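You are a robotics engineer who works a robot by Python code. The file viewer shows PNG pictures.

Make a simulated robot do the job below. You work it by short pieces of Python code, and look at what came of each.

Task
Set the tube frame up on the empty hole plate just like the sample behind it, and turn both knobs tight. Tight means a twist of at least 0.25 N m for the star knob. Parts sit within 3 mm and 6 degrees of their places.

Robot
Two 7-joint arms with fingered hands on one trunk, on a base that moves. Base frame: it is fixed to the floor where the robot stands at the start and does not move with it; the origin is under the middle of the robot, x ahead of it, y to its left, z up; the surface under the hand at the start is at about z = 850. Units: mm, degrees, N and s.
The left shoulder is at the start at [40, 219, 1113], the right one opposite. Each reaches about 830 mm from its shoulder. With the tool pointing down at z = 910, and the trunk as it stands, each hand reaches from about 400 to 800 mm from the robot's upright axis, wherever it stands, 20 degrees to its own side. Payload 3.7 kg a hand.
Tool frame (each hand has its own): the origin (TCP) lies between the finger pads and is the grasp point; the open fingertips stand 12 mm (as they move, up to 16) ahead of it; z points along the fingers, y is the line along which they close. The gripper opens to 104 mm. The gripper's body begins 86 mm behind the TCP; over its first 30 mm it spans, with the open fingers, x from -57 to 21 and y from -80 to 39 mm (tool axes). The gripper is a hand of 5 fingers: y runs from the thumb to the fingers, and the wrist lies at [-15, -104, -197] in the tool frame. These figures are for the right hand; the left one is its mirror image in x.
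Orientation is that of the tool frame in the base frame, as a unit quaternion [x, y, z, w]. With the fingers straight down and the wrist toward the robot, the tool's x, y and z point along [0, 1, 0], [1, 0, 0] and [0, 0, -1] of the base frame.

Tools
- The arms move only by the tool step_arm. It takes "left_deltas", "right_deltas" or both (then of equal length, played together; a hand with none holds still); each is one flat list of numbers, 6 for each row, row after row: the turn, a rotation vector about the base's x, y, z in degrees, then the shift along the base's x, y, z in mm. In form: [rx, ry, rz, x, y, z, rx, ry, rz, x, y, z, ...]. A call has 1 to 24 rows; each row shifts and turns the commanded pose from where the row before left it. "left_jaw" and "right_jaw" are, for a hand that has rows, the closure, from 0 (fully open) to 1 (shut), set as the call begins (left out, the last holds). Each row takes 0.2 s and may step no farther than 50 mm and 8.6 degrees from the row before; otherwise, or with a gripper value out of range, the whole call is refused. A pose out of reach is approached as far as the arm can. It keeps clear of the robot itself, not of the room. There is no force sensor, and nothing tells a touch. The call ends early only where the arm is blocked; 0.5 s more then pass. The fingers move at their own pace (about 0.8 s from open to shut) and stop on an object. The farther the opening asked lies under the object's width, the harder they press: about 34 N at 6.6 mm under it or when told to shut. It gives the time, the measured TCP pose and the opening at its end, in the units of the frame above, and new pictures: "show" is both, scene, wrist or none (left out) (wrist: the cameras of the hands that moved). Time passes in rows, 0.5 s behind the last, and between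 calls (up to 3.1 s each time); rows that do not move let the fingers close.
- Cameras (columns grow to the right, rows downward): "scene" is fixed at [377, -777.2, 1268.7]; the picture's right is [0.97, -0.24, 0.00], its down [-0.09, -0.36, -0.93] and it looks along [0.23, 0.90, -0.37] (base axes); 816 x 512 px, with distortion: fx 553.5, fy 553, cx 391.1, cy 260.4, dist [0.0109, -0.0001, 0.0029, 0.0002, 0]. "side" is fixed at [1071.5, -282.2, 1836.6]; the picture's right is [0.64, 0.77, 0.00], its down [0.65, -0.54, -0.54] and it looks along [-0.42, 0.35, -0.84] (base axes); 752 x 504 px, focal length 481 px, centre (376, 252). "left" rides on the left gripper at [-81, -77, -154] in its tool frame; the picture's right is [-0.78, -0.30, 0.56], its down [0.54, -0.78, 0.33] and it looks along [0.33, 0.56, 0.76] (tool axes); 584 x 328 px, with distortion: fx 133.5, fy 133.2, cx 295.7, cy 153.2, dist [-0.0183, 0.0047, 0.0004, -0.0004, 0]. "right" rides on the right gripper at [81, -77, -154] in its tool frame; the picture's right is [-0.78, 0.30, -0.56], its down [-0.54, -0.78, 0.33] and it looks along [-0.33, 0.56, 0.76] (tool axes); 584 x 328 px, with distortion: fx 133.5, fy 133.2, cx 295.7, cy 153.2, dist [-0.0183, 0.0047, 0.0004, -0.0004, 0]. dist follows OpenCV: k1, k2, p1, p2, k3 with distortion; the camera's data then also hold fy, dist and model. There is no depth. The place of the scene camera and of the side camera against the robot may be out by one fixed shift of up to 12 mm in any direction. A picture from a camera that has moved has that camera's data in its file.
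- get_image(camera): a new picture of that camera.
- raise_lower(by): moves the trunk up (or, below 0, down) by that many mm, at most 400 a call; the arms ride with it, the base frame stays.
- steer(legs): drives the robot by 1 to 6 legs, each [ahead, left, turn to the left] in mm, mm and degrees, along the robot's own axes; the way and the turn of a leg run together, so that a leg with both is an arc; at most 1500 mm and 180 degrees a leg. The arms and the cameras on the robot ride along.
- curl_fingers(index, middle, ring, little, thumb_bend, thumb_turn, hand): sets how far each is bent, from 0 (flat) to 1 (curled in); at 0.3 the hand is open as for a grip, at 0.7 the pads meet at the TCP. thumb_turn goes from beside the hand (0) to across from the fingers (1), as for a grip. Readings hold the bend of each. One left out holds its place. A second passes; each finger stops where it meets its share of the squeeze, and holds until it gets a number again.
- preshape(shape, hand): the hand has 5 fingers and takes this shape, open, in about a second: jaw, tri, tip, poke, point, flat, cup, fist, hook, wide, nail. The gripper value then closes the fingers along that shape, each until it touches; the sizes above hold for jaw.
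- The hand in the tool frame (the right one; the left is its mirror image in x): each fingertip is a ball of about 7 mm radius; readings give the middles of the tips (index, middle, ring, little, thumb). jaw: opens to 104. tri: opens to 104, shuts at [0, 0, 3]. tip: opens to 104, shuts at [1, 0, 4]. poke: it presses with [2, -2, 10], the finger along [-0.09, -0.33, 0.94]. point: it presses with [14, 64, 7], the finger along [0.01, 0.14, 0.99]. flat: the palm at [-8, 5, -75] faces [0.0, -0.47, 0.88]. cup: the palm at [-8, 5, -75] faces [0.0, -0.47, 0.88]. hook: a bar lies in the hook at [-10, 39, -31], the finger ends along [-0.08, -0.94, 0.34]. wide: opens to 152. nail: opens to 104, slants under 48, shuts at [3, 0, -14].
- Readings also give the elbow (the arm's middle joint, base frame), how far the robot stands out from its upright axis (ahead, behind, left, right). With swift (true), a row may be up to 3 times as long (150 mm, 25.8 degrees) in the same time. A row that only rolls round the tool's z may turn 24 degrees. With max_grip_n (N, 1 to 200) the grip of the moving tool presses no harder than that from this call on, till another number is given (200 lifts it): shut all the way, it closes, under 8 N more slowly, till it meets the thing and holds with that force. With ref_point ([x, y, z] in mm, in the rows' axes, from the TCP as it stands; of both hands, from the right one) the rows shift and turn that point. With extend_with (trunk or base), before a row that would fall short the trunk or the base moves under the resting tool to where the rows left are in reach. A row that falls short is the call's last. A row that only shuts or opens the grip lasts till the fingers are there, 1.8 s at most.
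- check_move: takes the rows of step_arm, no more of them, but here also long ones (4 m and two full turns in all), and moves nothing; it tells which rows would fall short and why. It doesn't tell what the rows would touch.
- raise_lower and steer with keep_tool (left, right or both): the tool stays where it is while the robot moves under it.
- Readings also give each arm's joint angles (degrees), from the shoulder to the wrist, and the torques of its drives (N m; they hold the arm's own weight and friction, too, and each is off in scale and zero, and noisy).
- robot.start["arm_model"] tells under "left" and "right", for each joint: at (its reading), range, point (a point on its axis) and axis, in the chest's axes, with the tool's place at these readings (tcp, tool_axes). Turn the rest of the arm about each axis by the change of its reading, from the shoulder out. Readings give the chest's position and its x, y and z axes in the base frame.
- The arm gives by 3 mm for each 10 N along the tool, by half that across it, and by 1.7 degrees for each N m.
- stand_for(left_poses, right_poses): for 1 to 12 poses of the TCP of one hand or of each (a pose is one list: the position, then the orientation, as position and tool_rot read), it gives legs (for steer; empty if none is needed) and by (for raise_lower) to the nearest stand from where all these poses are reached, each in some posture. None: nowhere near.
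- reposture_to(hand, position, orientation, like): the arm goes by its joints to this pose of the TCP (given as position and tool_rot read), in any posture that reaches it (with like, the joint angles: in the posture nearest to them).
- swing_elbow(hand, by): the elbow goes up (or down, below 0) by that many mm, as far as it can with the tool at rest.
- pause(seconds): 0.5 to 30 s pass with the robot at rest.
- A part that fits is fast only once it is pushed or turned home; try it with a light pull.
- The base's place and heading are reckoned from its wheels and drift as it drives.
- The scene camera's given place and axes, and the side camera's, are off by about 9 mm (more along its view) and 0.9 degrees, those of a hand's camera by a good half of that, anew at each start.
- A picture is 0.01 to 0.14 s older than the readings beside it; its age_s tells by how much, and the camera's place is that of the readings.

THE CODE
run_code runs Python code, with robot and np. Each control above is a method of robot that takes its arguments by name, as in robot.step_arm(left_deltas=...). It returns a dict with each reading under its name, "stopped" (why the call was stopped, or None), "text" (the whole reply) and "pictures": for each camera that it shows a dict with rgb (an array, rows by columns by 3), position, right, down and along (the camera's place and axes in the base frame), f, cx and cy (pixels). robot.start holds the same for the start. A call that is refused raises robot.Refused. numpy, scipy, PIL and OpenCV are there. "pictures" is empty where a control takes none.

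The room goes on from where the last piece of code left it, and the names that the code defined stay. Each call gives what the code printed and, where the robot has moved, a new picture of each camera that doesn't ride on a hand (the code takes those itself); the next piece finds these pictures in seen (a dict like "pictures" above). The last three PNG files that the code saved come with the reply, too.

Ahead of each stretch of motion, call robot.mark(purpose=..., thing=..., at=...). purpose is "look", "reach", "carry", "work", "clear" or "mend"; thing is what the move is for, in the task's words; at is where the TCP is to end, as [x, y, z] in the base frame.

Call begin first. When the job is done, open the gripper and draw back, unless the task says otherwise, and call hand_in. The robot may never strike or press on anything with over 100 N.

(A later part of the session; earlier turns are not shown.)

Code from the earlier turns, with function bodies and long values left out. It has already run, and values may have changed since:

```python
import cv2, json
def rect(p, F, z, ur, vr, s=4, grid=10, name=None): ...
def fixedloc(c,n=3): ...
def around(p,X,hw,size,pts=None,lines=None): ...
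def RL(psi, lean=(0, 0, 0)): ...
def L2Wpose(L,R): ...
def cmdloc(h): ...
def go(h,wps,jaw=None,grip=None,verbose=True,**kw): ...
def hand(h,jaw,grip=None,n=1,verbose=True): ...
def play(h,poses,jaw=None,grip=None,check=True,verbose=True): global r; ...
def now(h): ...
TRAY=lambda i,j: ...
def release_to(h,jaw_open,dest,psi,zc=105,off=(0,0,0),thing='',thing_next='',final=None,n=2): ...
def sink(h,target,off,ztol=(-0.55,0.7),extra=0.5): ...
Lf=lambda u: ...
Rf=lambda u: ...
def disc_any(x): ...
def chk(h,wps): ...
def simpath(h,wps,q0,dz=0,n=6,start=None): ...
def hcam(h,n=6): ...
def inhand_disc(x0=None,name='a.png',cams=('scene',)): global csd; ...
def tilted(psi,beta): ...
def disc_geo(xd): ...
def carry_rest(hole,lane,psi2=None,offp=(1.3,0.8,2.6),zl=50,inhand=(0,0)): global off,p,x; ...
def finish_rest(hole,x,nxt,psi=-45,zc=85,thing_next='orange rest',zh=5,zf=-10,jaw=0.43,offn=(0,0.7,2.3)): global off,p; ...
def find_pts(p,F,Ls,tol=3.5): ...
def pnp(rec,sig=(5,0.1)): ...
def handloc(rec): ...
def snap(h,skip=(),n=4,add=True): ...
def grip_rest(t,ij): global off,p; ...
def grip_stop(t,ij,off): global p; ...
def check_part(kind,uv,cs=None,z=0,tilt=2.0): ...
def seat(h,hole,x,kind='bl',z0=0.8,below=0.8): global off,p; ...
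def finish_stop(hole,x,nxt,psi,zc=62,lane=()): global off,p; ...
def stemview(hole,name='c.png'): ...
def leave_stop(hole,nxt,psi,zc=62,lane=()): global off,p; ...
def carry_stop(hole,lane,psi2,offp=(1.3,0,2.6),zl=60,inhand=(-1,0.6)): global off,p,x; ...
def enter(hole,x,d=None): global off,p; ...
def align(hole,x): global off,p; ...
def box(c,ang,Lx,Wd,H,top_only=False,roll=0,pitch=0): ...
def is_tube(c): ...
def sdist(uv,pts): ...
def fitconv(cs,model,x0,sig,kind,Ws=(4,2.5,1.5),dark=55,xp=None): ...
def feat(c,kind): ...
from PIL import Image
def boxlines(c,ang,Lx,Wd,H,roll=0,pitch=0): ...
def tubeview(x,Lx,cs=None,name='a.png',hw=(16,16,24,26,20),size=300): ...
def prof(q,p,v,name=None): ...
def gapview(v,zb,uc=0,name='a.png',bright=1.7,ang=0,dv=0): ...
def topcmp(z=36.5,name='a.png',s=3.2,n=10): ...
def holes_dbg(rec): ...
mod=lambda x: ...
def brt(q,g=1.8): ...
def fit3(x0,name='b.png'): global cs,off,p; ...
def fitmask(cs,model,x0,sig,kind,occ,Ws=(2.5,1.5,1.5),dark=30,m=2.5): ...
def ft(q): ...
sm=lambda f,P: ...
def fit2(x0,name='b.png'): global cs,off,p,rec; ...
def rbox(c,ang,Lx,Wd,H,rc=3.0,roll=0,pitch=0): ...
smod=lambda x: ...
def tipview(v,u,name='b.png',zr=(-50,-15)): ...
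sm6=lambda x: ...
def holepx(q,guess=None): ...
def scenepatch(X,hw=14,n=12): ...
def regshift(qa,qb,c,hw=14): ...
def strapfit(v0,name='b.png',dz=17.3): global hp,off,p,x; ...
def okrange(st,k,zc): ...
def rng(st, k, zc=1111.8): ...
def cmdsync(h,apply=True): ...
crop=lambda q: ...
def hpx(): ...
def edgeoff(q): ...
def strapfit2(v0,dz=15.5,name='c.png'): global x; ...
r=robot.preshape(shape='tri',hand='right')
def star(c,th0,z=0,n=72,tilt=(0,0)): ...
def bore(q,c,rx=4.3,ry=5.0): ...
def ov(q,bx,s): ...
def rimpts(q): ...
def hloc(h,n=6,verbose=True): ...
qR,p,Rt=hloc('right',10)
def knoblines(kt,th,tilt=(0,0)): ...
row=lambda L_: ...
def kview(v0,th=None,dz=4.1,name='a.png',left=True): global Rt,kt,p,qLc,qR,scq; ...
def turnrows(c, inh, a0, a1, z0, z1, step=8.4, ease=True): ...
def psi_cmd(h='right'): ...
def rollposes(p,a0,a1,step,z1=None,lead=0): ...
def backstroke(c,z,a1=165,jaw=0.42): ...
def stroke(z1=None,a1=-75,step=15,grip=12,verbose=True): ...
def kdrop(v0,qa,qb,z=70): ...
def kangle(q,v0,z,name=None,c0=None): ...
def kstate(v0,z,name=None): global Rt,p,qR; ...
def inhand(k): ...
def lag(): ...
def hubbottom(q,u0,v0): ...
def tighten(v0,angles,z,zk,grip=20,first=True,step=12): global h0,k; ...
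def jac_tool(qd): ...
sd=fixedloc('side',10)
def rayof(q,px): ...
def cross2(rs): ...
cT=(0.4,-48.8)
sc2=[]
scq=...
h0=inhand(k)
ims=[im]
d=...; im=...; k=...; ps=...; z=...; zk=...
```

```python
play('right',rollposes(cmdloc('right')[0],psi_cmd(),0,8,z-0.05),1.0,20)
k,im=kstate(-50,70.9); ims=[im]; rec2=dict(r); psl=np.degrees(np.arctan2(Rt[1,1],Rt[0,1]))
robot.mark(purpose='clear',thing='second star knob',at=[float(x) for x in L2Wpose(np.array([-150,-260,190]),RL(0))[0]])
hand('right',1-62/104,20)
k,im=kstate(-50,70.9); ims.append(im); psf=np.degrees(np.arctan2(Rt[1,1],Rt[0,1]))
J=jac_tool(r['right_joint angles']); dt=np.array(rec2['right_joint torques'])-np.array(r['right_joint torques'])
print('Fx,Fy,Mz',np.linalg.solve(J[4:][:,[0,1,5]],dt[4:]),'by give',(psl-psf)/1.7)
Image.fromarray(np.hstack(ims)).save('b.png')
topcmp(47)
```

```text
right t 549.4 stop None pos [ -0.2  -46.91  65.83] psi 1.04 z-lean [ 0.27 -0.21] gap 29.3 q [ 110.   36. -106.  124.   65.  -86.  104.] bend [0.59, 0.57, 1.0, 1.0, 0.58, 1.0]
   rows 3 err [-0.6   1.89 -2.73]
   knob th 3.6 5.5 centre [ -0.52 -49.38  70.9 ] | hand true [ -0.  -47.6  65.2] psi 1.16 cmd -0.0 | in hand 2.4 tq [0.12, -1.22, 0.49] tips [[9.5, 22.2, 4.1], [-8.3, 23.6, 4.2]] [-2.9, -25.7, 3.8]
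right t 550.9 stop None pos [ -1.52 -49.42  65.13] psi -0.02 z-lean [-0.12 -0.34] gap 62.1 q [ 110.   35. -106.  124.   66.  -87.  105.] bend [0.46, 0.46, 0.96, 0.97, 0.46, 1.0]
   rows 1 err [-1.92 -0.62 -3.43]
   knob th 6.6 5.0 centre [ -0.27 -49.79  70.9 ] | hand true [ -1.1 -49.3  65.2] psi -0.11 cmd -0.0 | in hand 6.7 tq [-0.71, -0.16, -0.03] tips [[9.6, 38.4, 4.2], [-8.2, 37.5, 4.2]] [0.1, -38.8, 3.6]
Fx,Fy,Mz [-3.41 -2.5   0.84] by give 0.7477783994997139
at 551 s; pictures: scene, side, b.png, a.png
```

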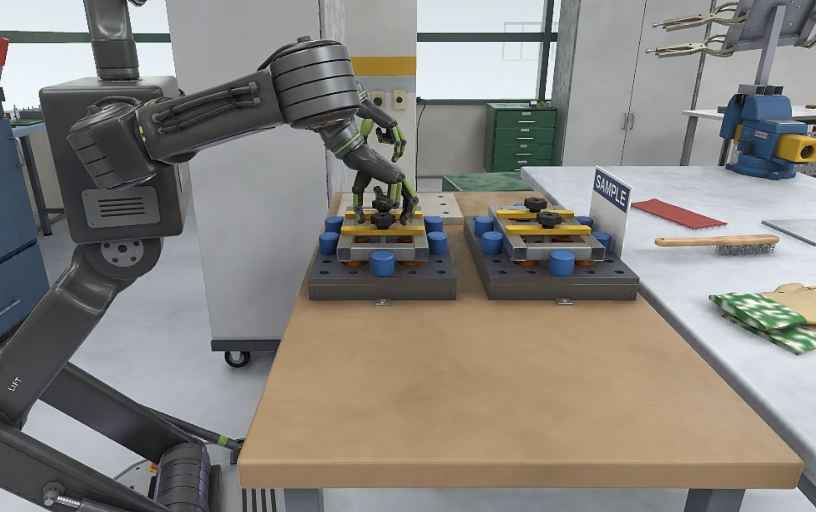

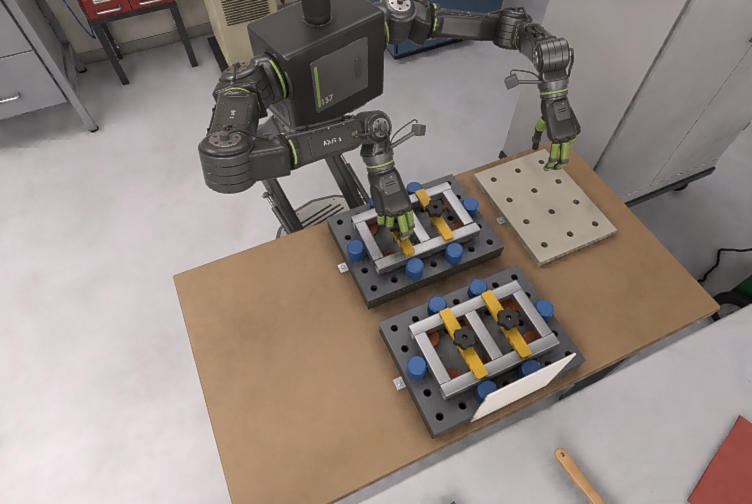

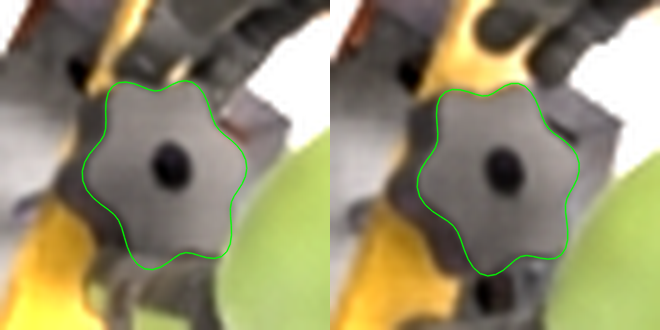

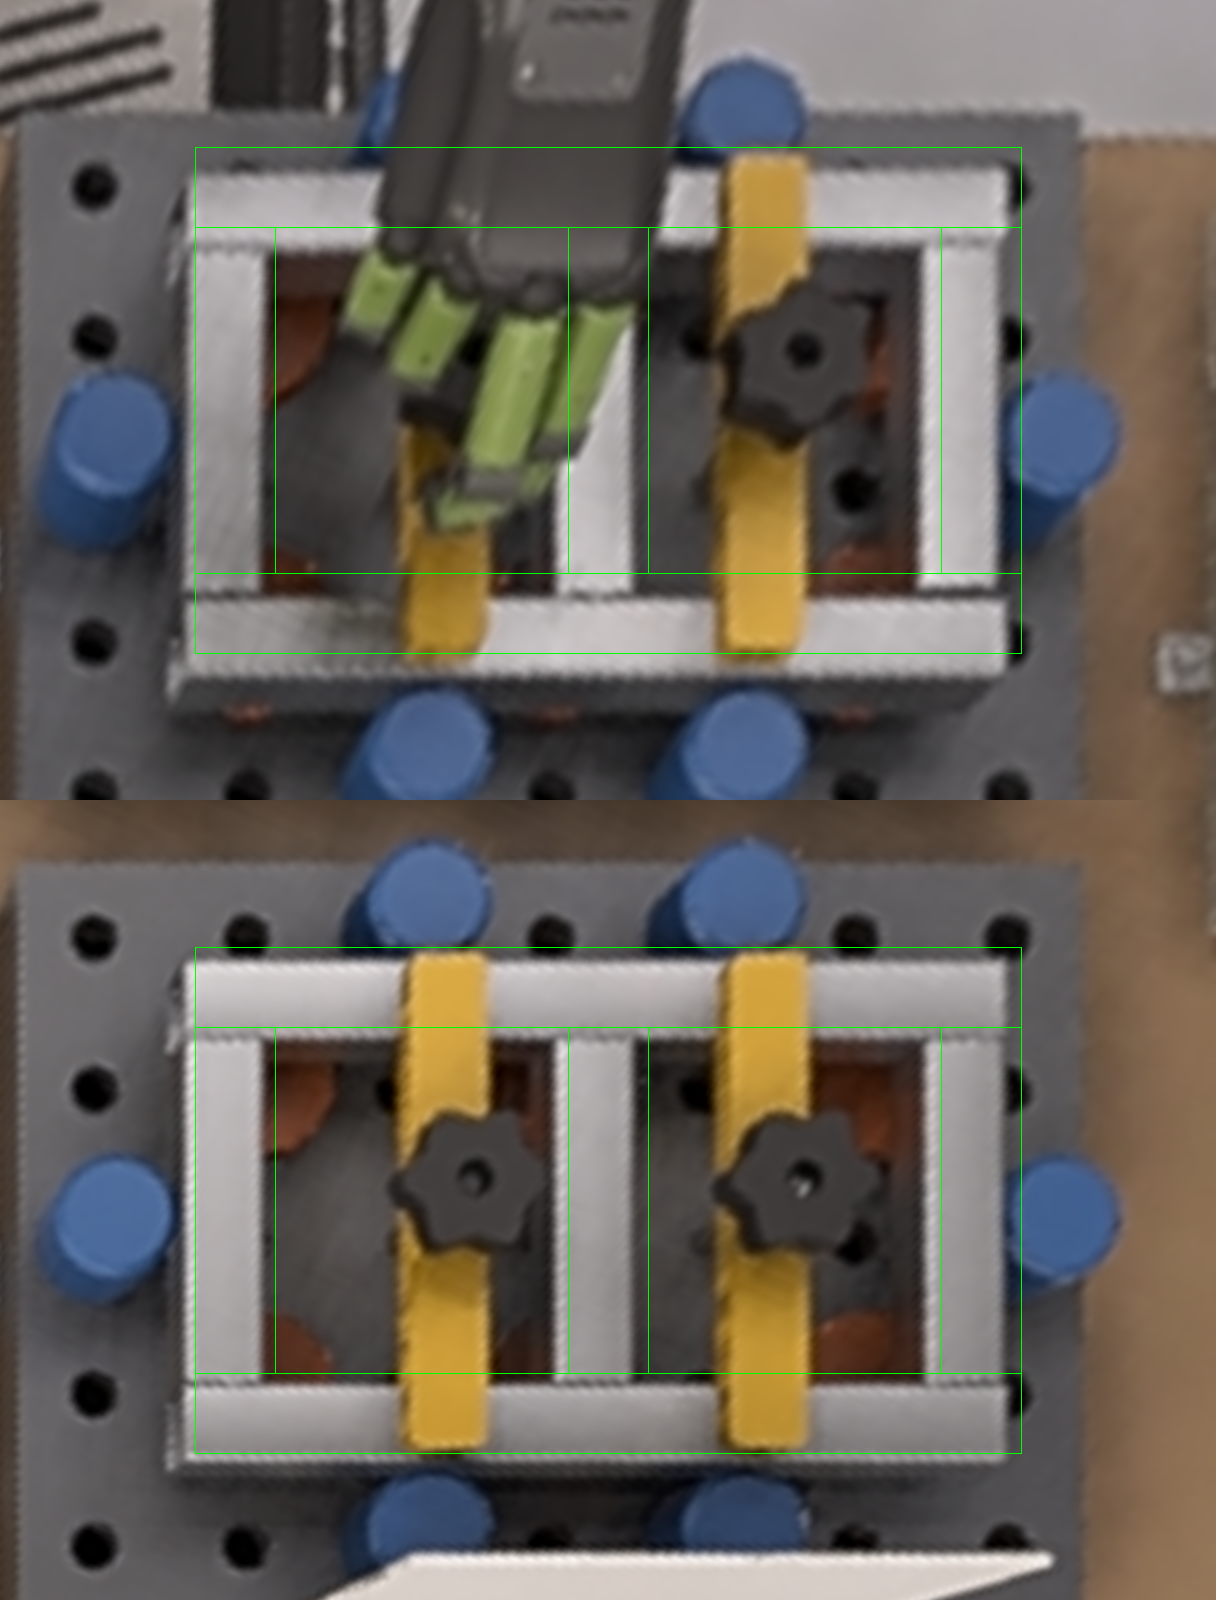

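```python
p0,R0=cmdloc('right')
go('right',[(p0+[0,0,70],R0),(np.array([-150,-260,190]),RL(0))],jaw=0.0,blend=30)
topcmp(36.5,'a.png')
sd=fixedloc('side',12); scq=fixedloc('scene',12)
ims=[]
for u0 in (0,305):
    im=rect(sd,np.array([u0,0,0,0]),47,(-125,125),(-190,190),s=1.7,grid=0)
    f=lambda u,v:(int(round((v+190)*1.7)),int(round((u+125)*1.7)))
    for v0 in(-50,50): cv2.rectangle(im,f(-77.5,v0-13),f(77.5,v0+13),(0,255,0),1)
    ims.append(im)
top=np.hstack(ims)
bot=np.hstack([around(brt(scq,1.5),(u0,-30,30),85,top.shape[1]//2,None,None) for u0 in (0,305)])
Image.fromarray(np.vstack([top,bot])).save('b.png')
```

```text
CHECK: right hand would fall short: row 7, 8, 9, 10 (row 7: joint 4 at its end (1 is at the shoulder); short by 37.0 mm and 0.0 degrees; the last pose is in reach with the trunk moved by -50.0 mm; with extend_with the robot looks for a place from which the rows are in reach)
right fingertips at the last pose, as now bent (base frame): [[448.0, -13.0, 1075.0], [444.0, -29.0, 1075.0], [397.0, -35.0, 1136.0], [393.0, -46.0, 1142.0], [371.0, -2.0, 1076.0]]
Traceback (most recent call last):
  File "code214", line 2, in <module>
    go('right',[(p0+[0,0,70],R0),(np.array([-150,-260,190]),RL(0))],jaw=0.0,blend=30)
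    ~~^^^^^^^^^^^^^^^^^^^^^^^^^^^^^^^^^^^^^^^^^^^^^^^^^^^^^^^^^^^^^^^^^^^^^^^^^^^^^^^
  File "code21", line 51, in go
    def go(h,wps,jaw=None,grip=None,verbose=True,**kw): return play(h,plan(h,wps,**kw),jaw,grip,verbose=verbose)
                                                               ~~~~^^^^^^^^^^^^^^^^^^^^^^^^^^^^^^^^^^^^^^^^^^^^^
  File "code22", line 8, in play
    if 'every row is in reach' not in c['text']: print('CHECK:',c['text']); raise RuntimeError('would fall short')
                                                                            ^^^^^^^^^^^^^^^^^^^^^^^^^^^^^^^^^^^^^^
RuntimeError: would fall short
at 551 s; pictures: scene, side
```

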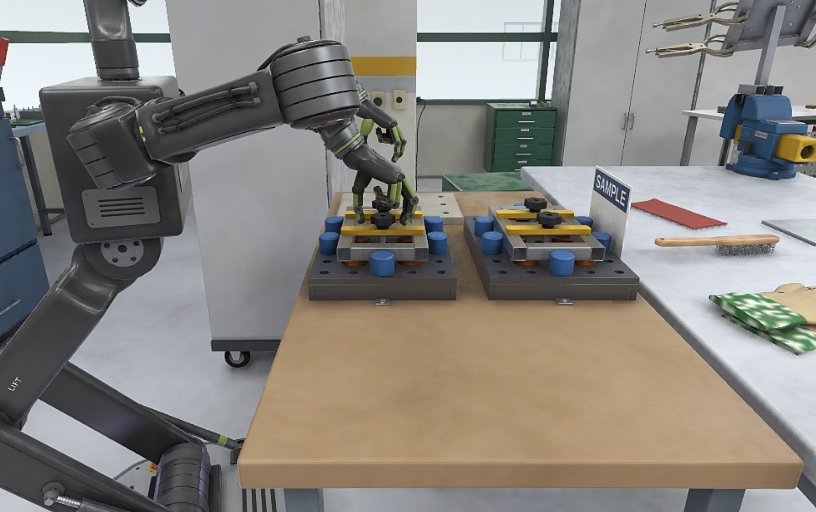

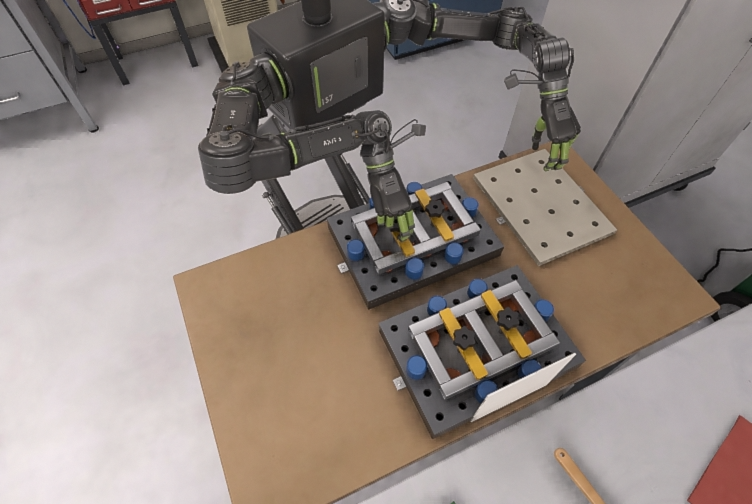

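```python
p0,R0=cmdloc('right'); end=np.array([-25,-340,175.])
robot.mark(purpose='clear',thing='second star knob',at=[float(x) for x in L2Wpose(end,RL(0))[0]])
go('right',[(p0+[0,0,70],R0),(end,RL(0))],jaw=0.0,blend=30)
topcmp(36.5,'a.png')
sd=fixedloc('side',12); scq=fixedloc('scene',12)
ims=[]
for u0 in (0,305):
    im=rect(sd,np.array([u0,0,0,0]),47,(-125,125),(-190,190),s=1.7,grid=0)
    f=lambda u,v:(int(round((v+190)*1.7)),int(round((u+125)*1.7)))
    for v0 in(-50,50): cv2.rectangle(im,f(-77.5,v0-13),f(77.5,v0+13),(0,255,0),1)
    ims.append(im)
top=np.hstack(ims); w=top.shape[1]//2
bot=np.hstack([around(brt(scq,1.5),(u0,-30,30),85,w,None,None) for u0 in (0,305)])
Image.fromarray(np.vstack([top[:,:2*w],bot])).save('b.png')
```

```text
right t 553.9 stop None pos [ -25.15 -341.31  172.33] psi -0.18 z-lean [-0.05 -0.25] gap 98.7 q [126.  93. -90. 130.  83. -96.  48.] bend [0.3, 0.3, 0.95, 0.96, 0.34, 0.98]
   rows 10 err [-0.15 -1.31 -2.67]
at 554 s; pictures: scene, side, a.png, b.png
```

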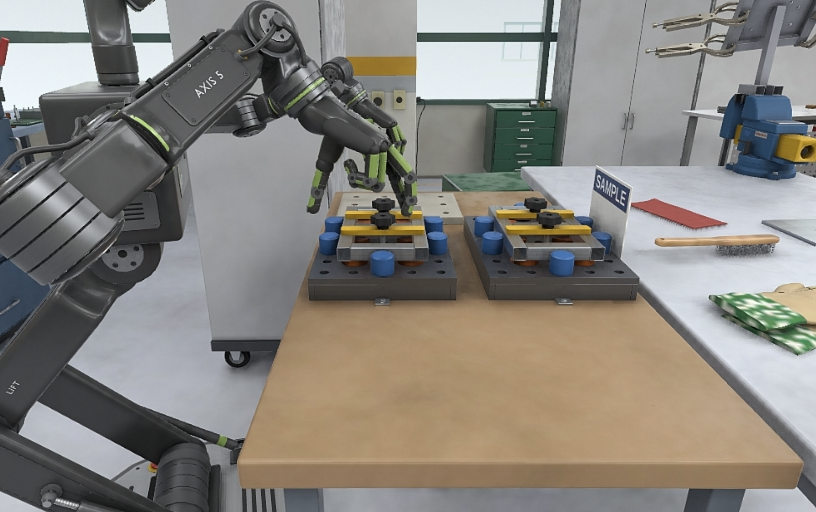

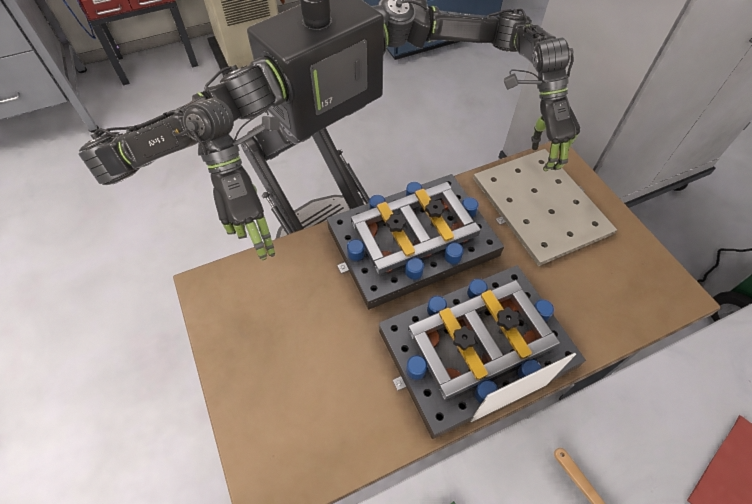

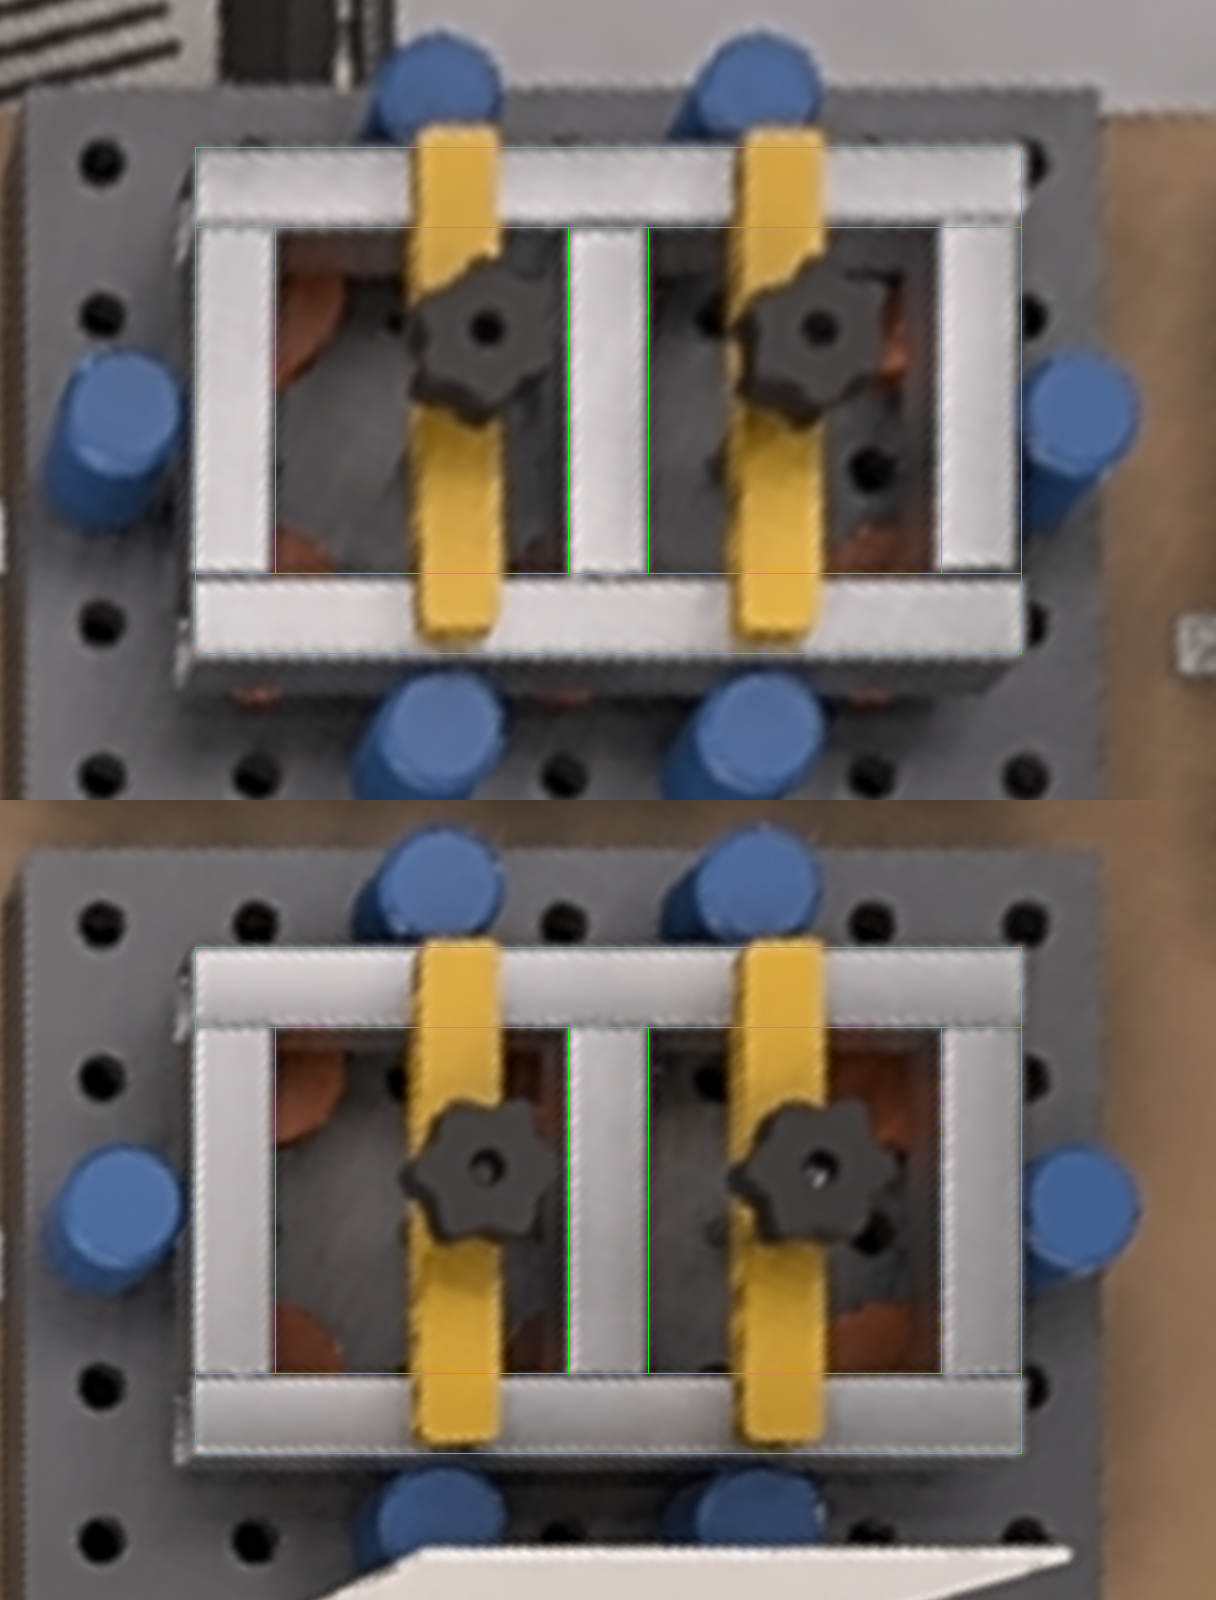

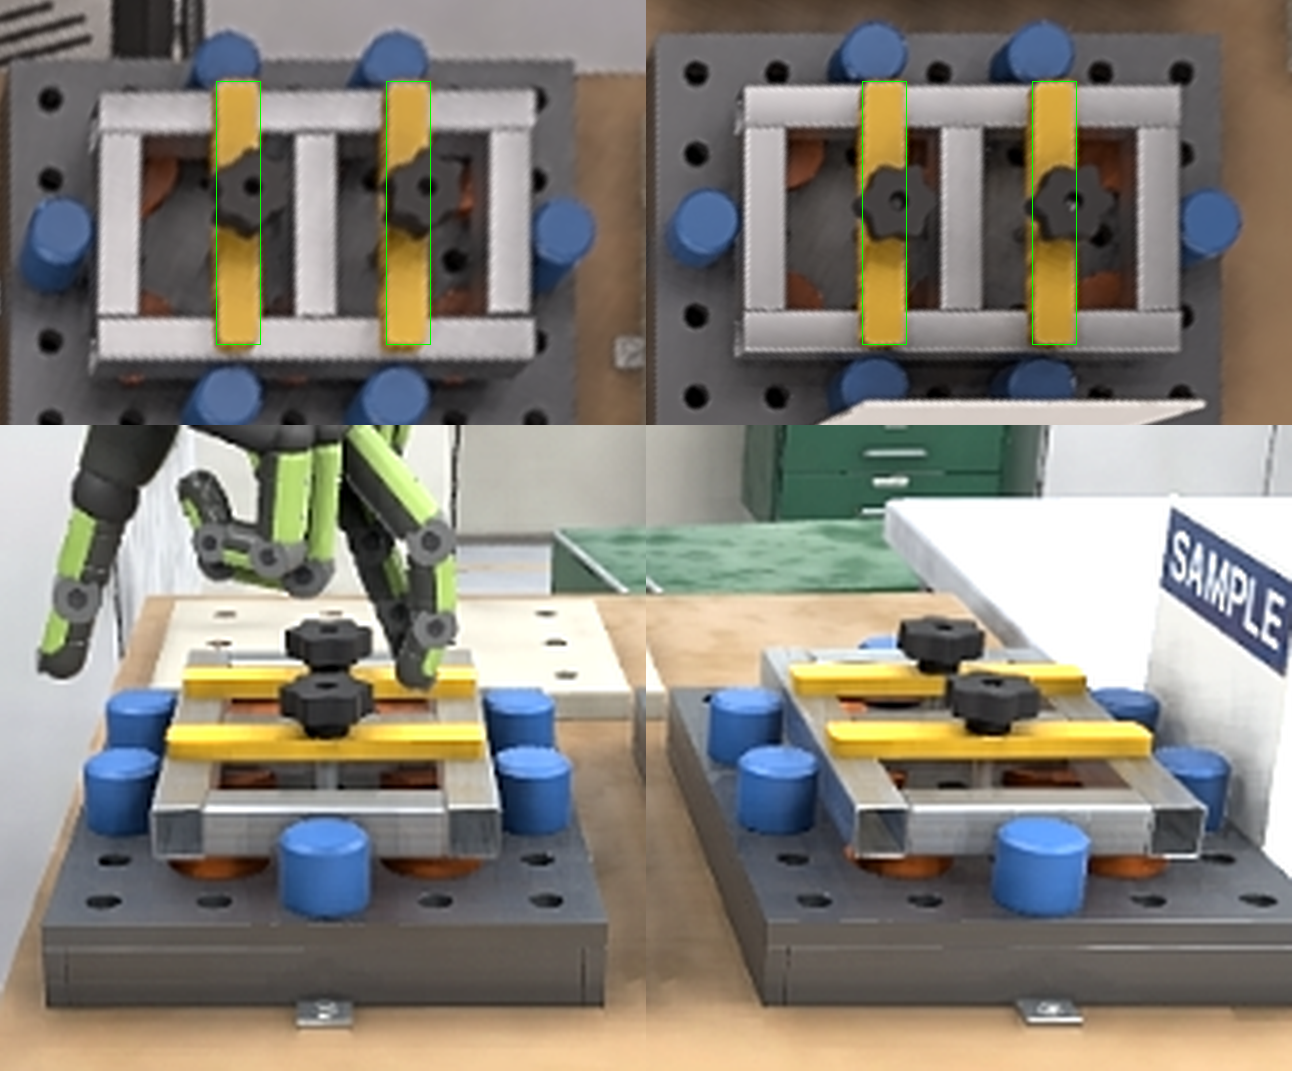

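```python
sd=fixedloc('side',24); qLc=hloc('left',12)[0]
def R2(q,u0,z,ur,vr,s): 
    im=rect(q,np.array([u0,0,0,0]),z,ur,vr,s=s,grid=0).copy()
    f=lambda u,v:(int(round((v-vr[0])*s)),int(round((u-ur[0])*s)))
    im2=im.copy()
    for (u1,u2,v1,v2) in[(54,79,-129,129),(-79,-54,-129,129),(-54,54,104,129),(-54,54,-129,-104),(-54,54,-12.5,12.5)]:
        cv2.rectangle(im2,f(u1,v1),f(u2,v2),(255,0,0),1)
    return im,im2
A=[R2(sd,0,36.5,(-90,90),(90,140),5),R2(sd,305,36.5,(-90,90),(90,140),5),R2(qLc,0,36.5,(-90,90),(90,140),5)]
Image.fromarray(np.hstack([a[0] for a in A]+[a[1] for a in A])).save('a.png')
Image.fromarray(cv2.resize(brt(qLc,1.3)['rgb'],None,fx=2.2,fy=2.2,interpolation=cv2.INTER_CUBIC)).save('b.png')
```

```text
left rim pts 117 holes 7 true [ -9.85 342.76 100.44] off [ 0.13 -1.87  0.54] lean [0.21 0.11]
at 554 s; pictures: a.png, b.png
```

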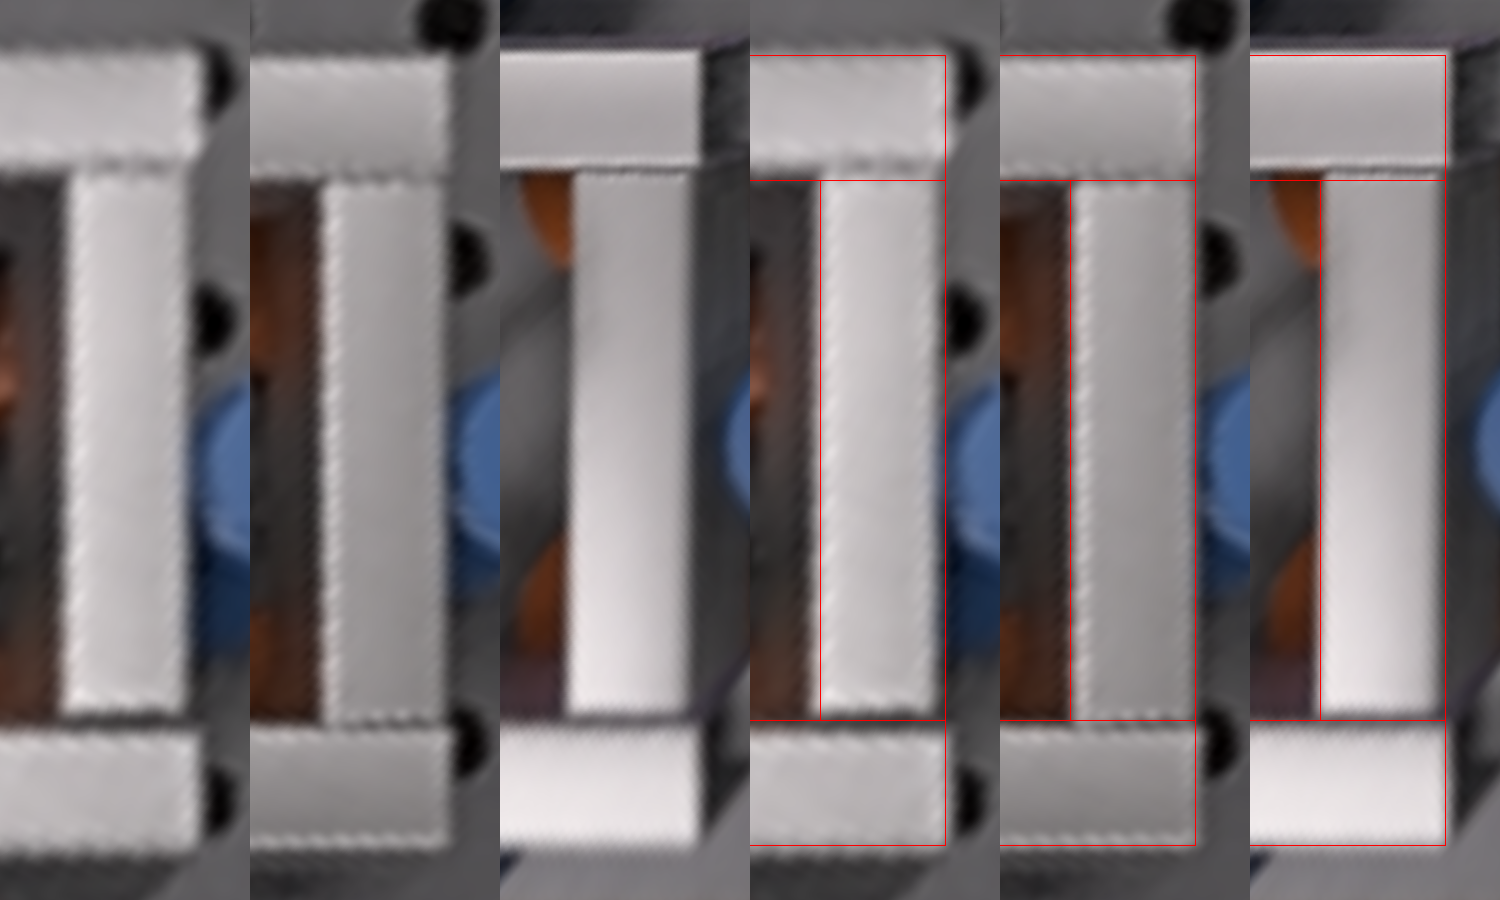

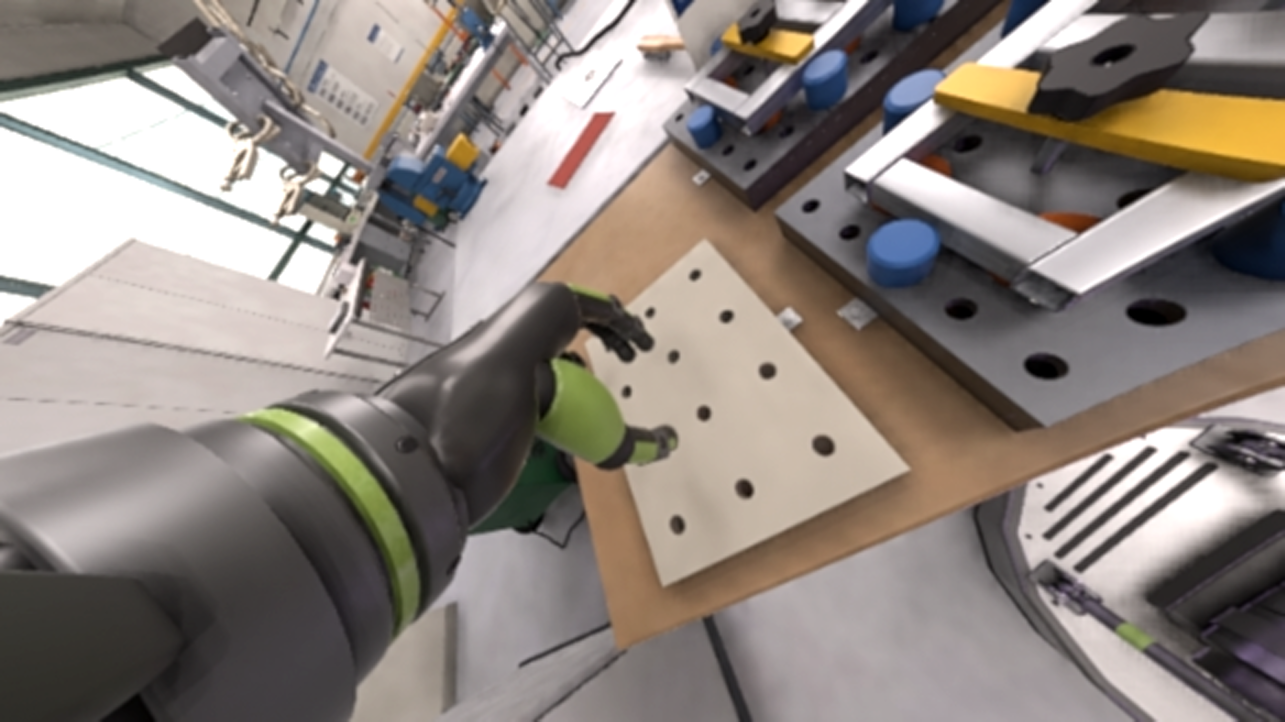

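Request:
hand_in()

```text
Handed in.
```

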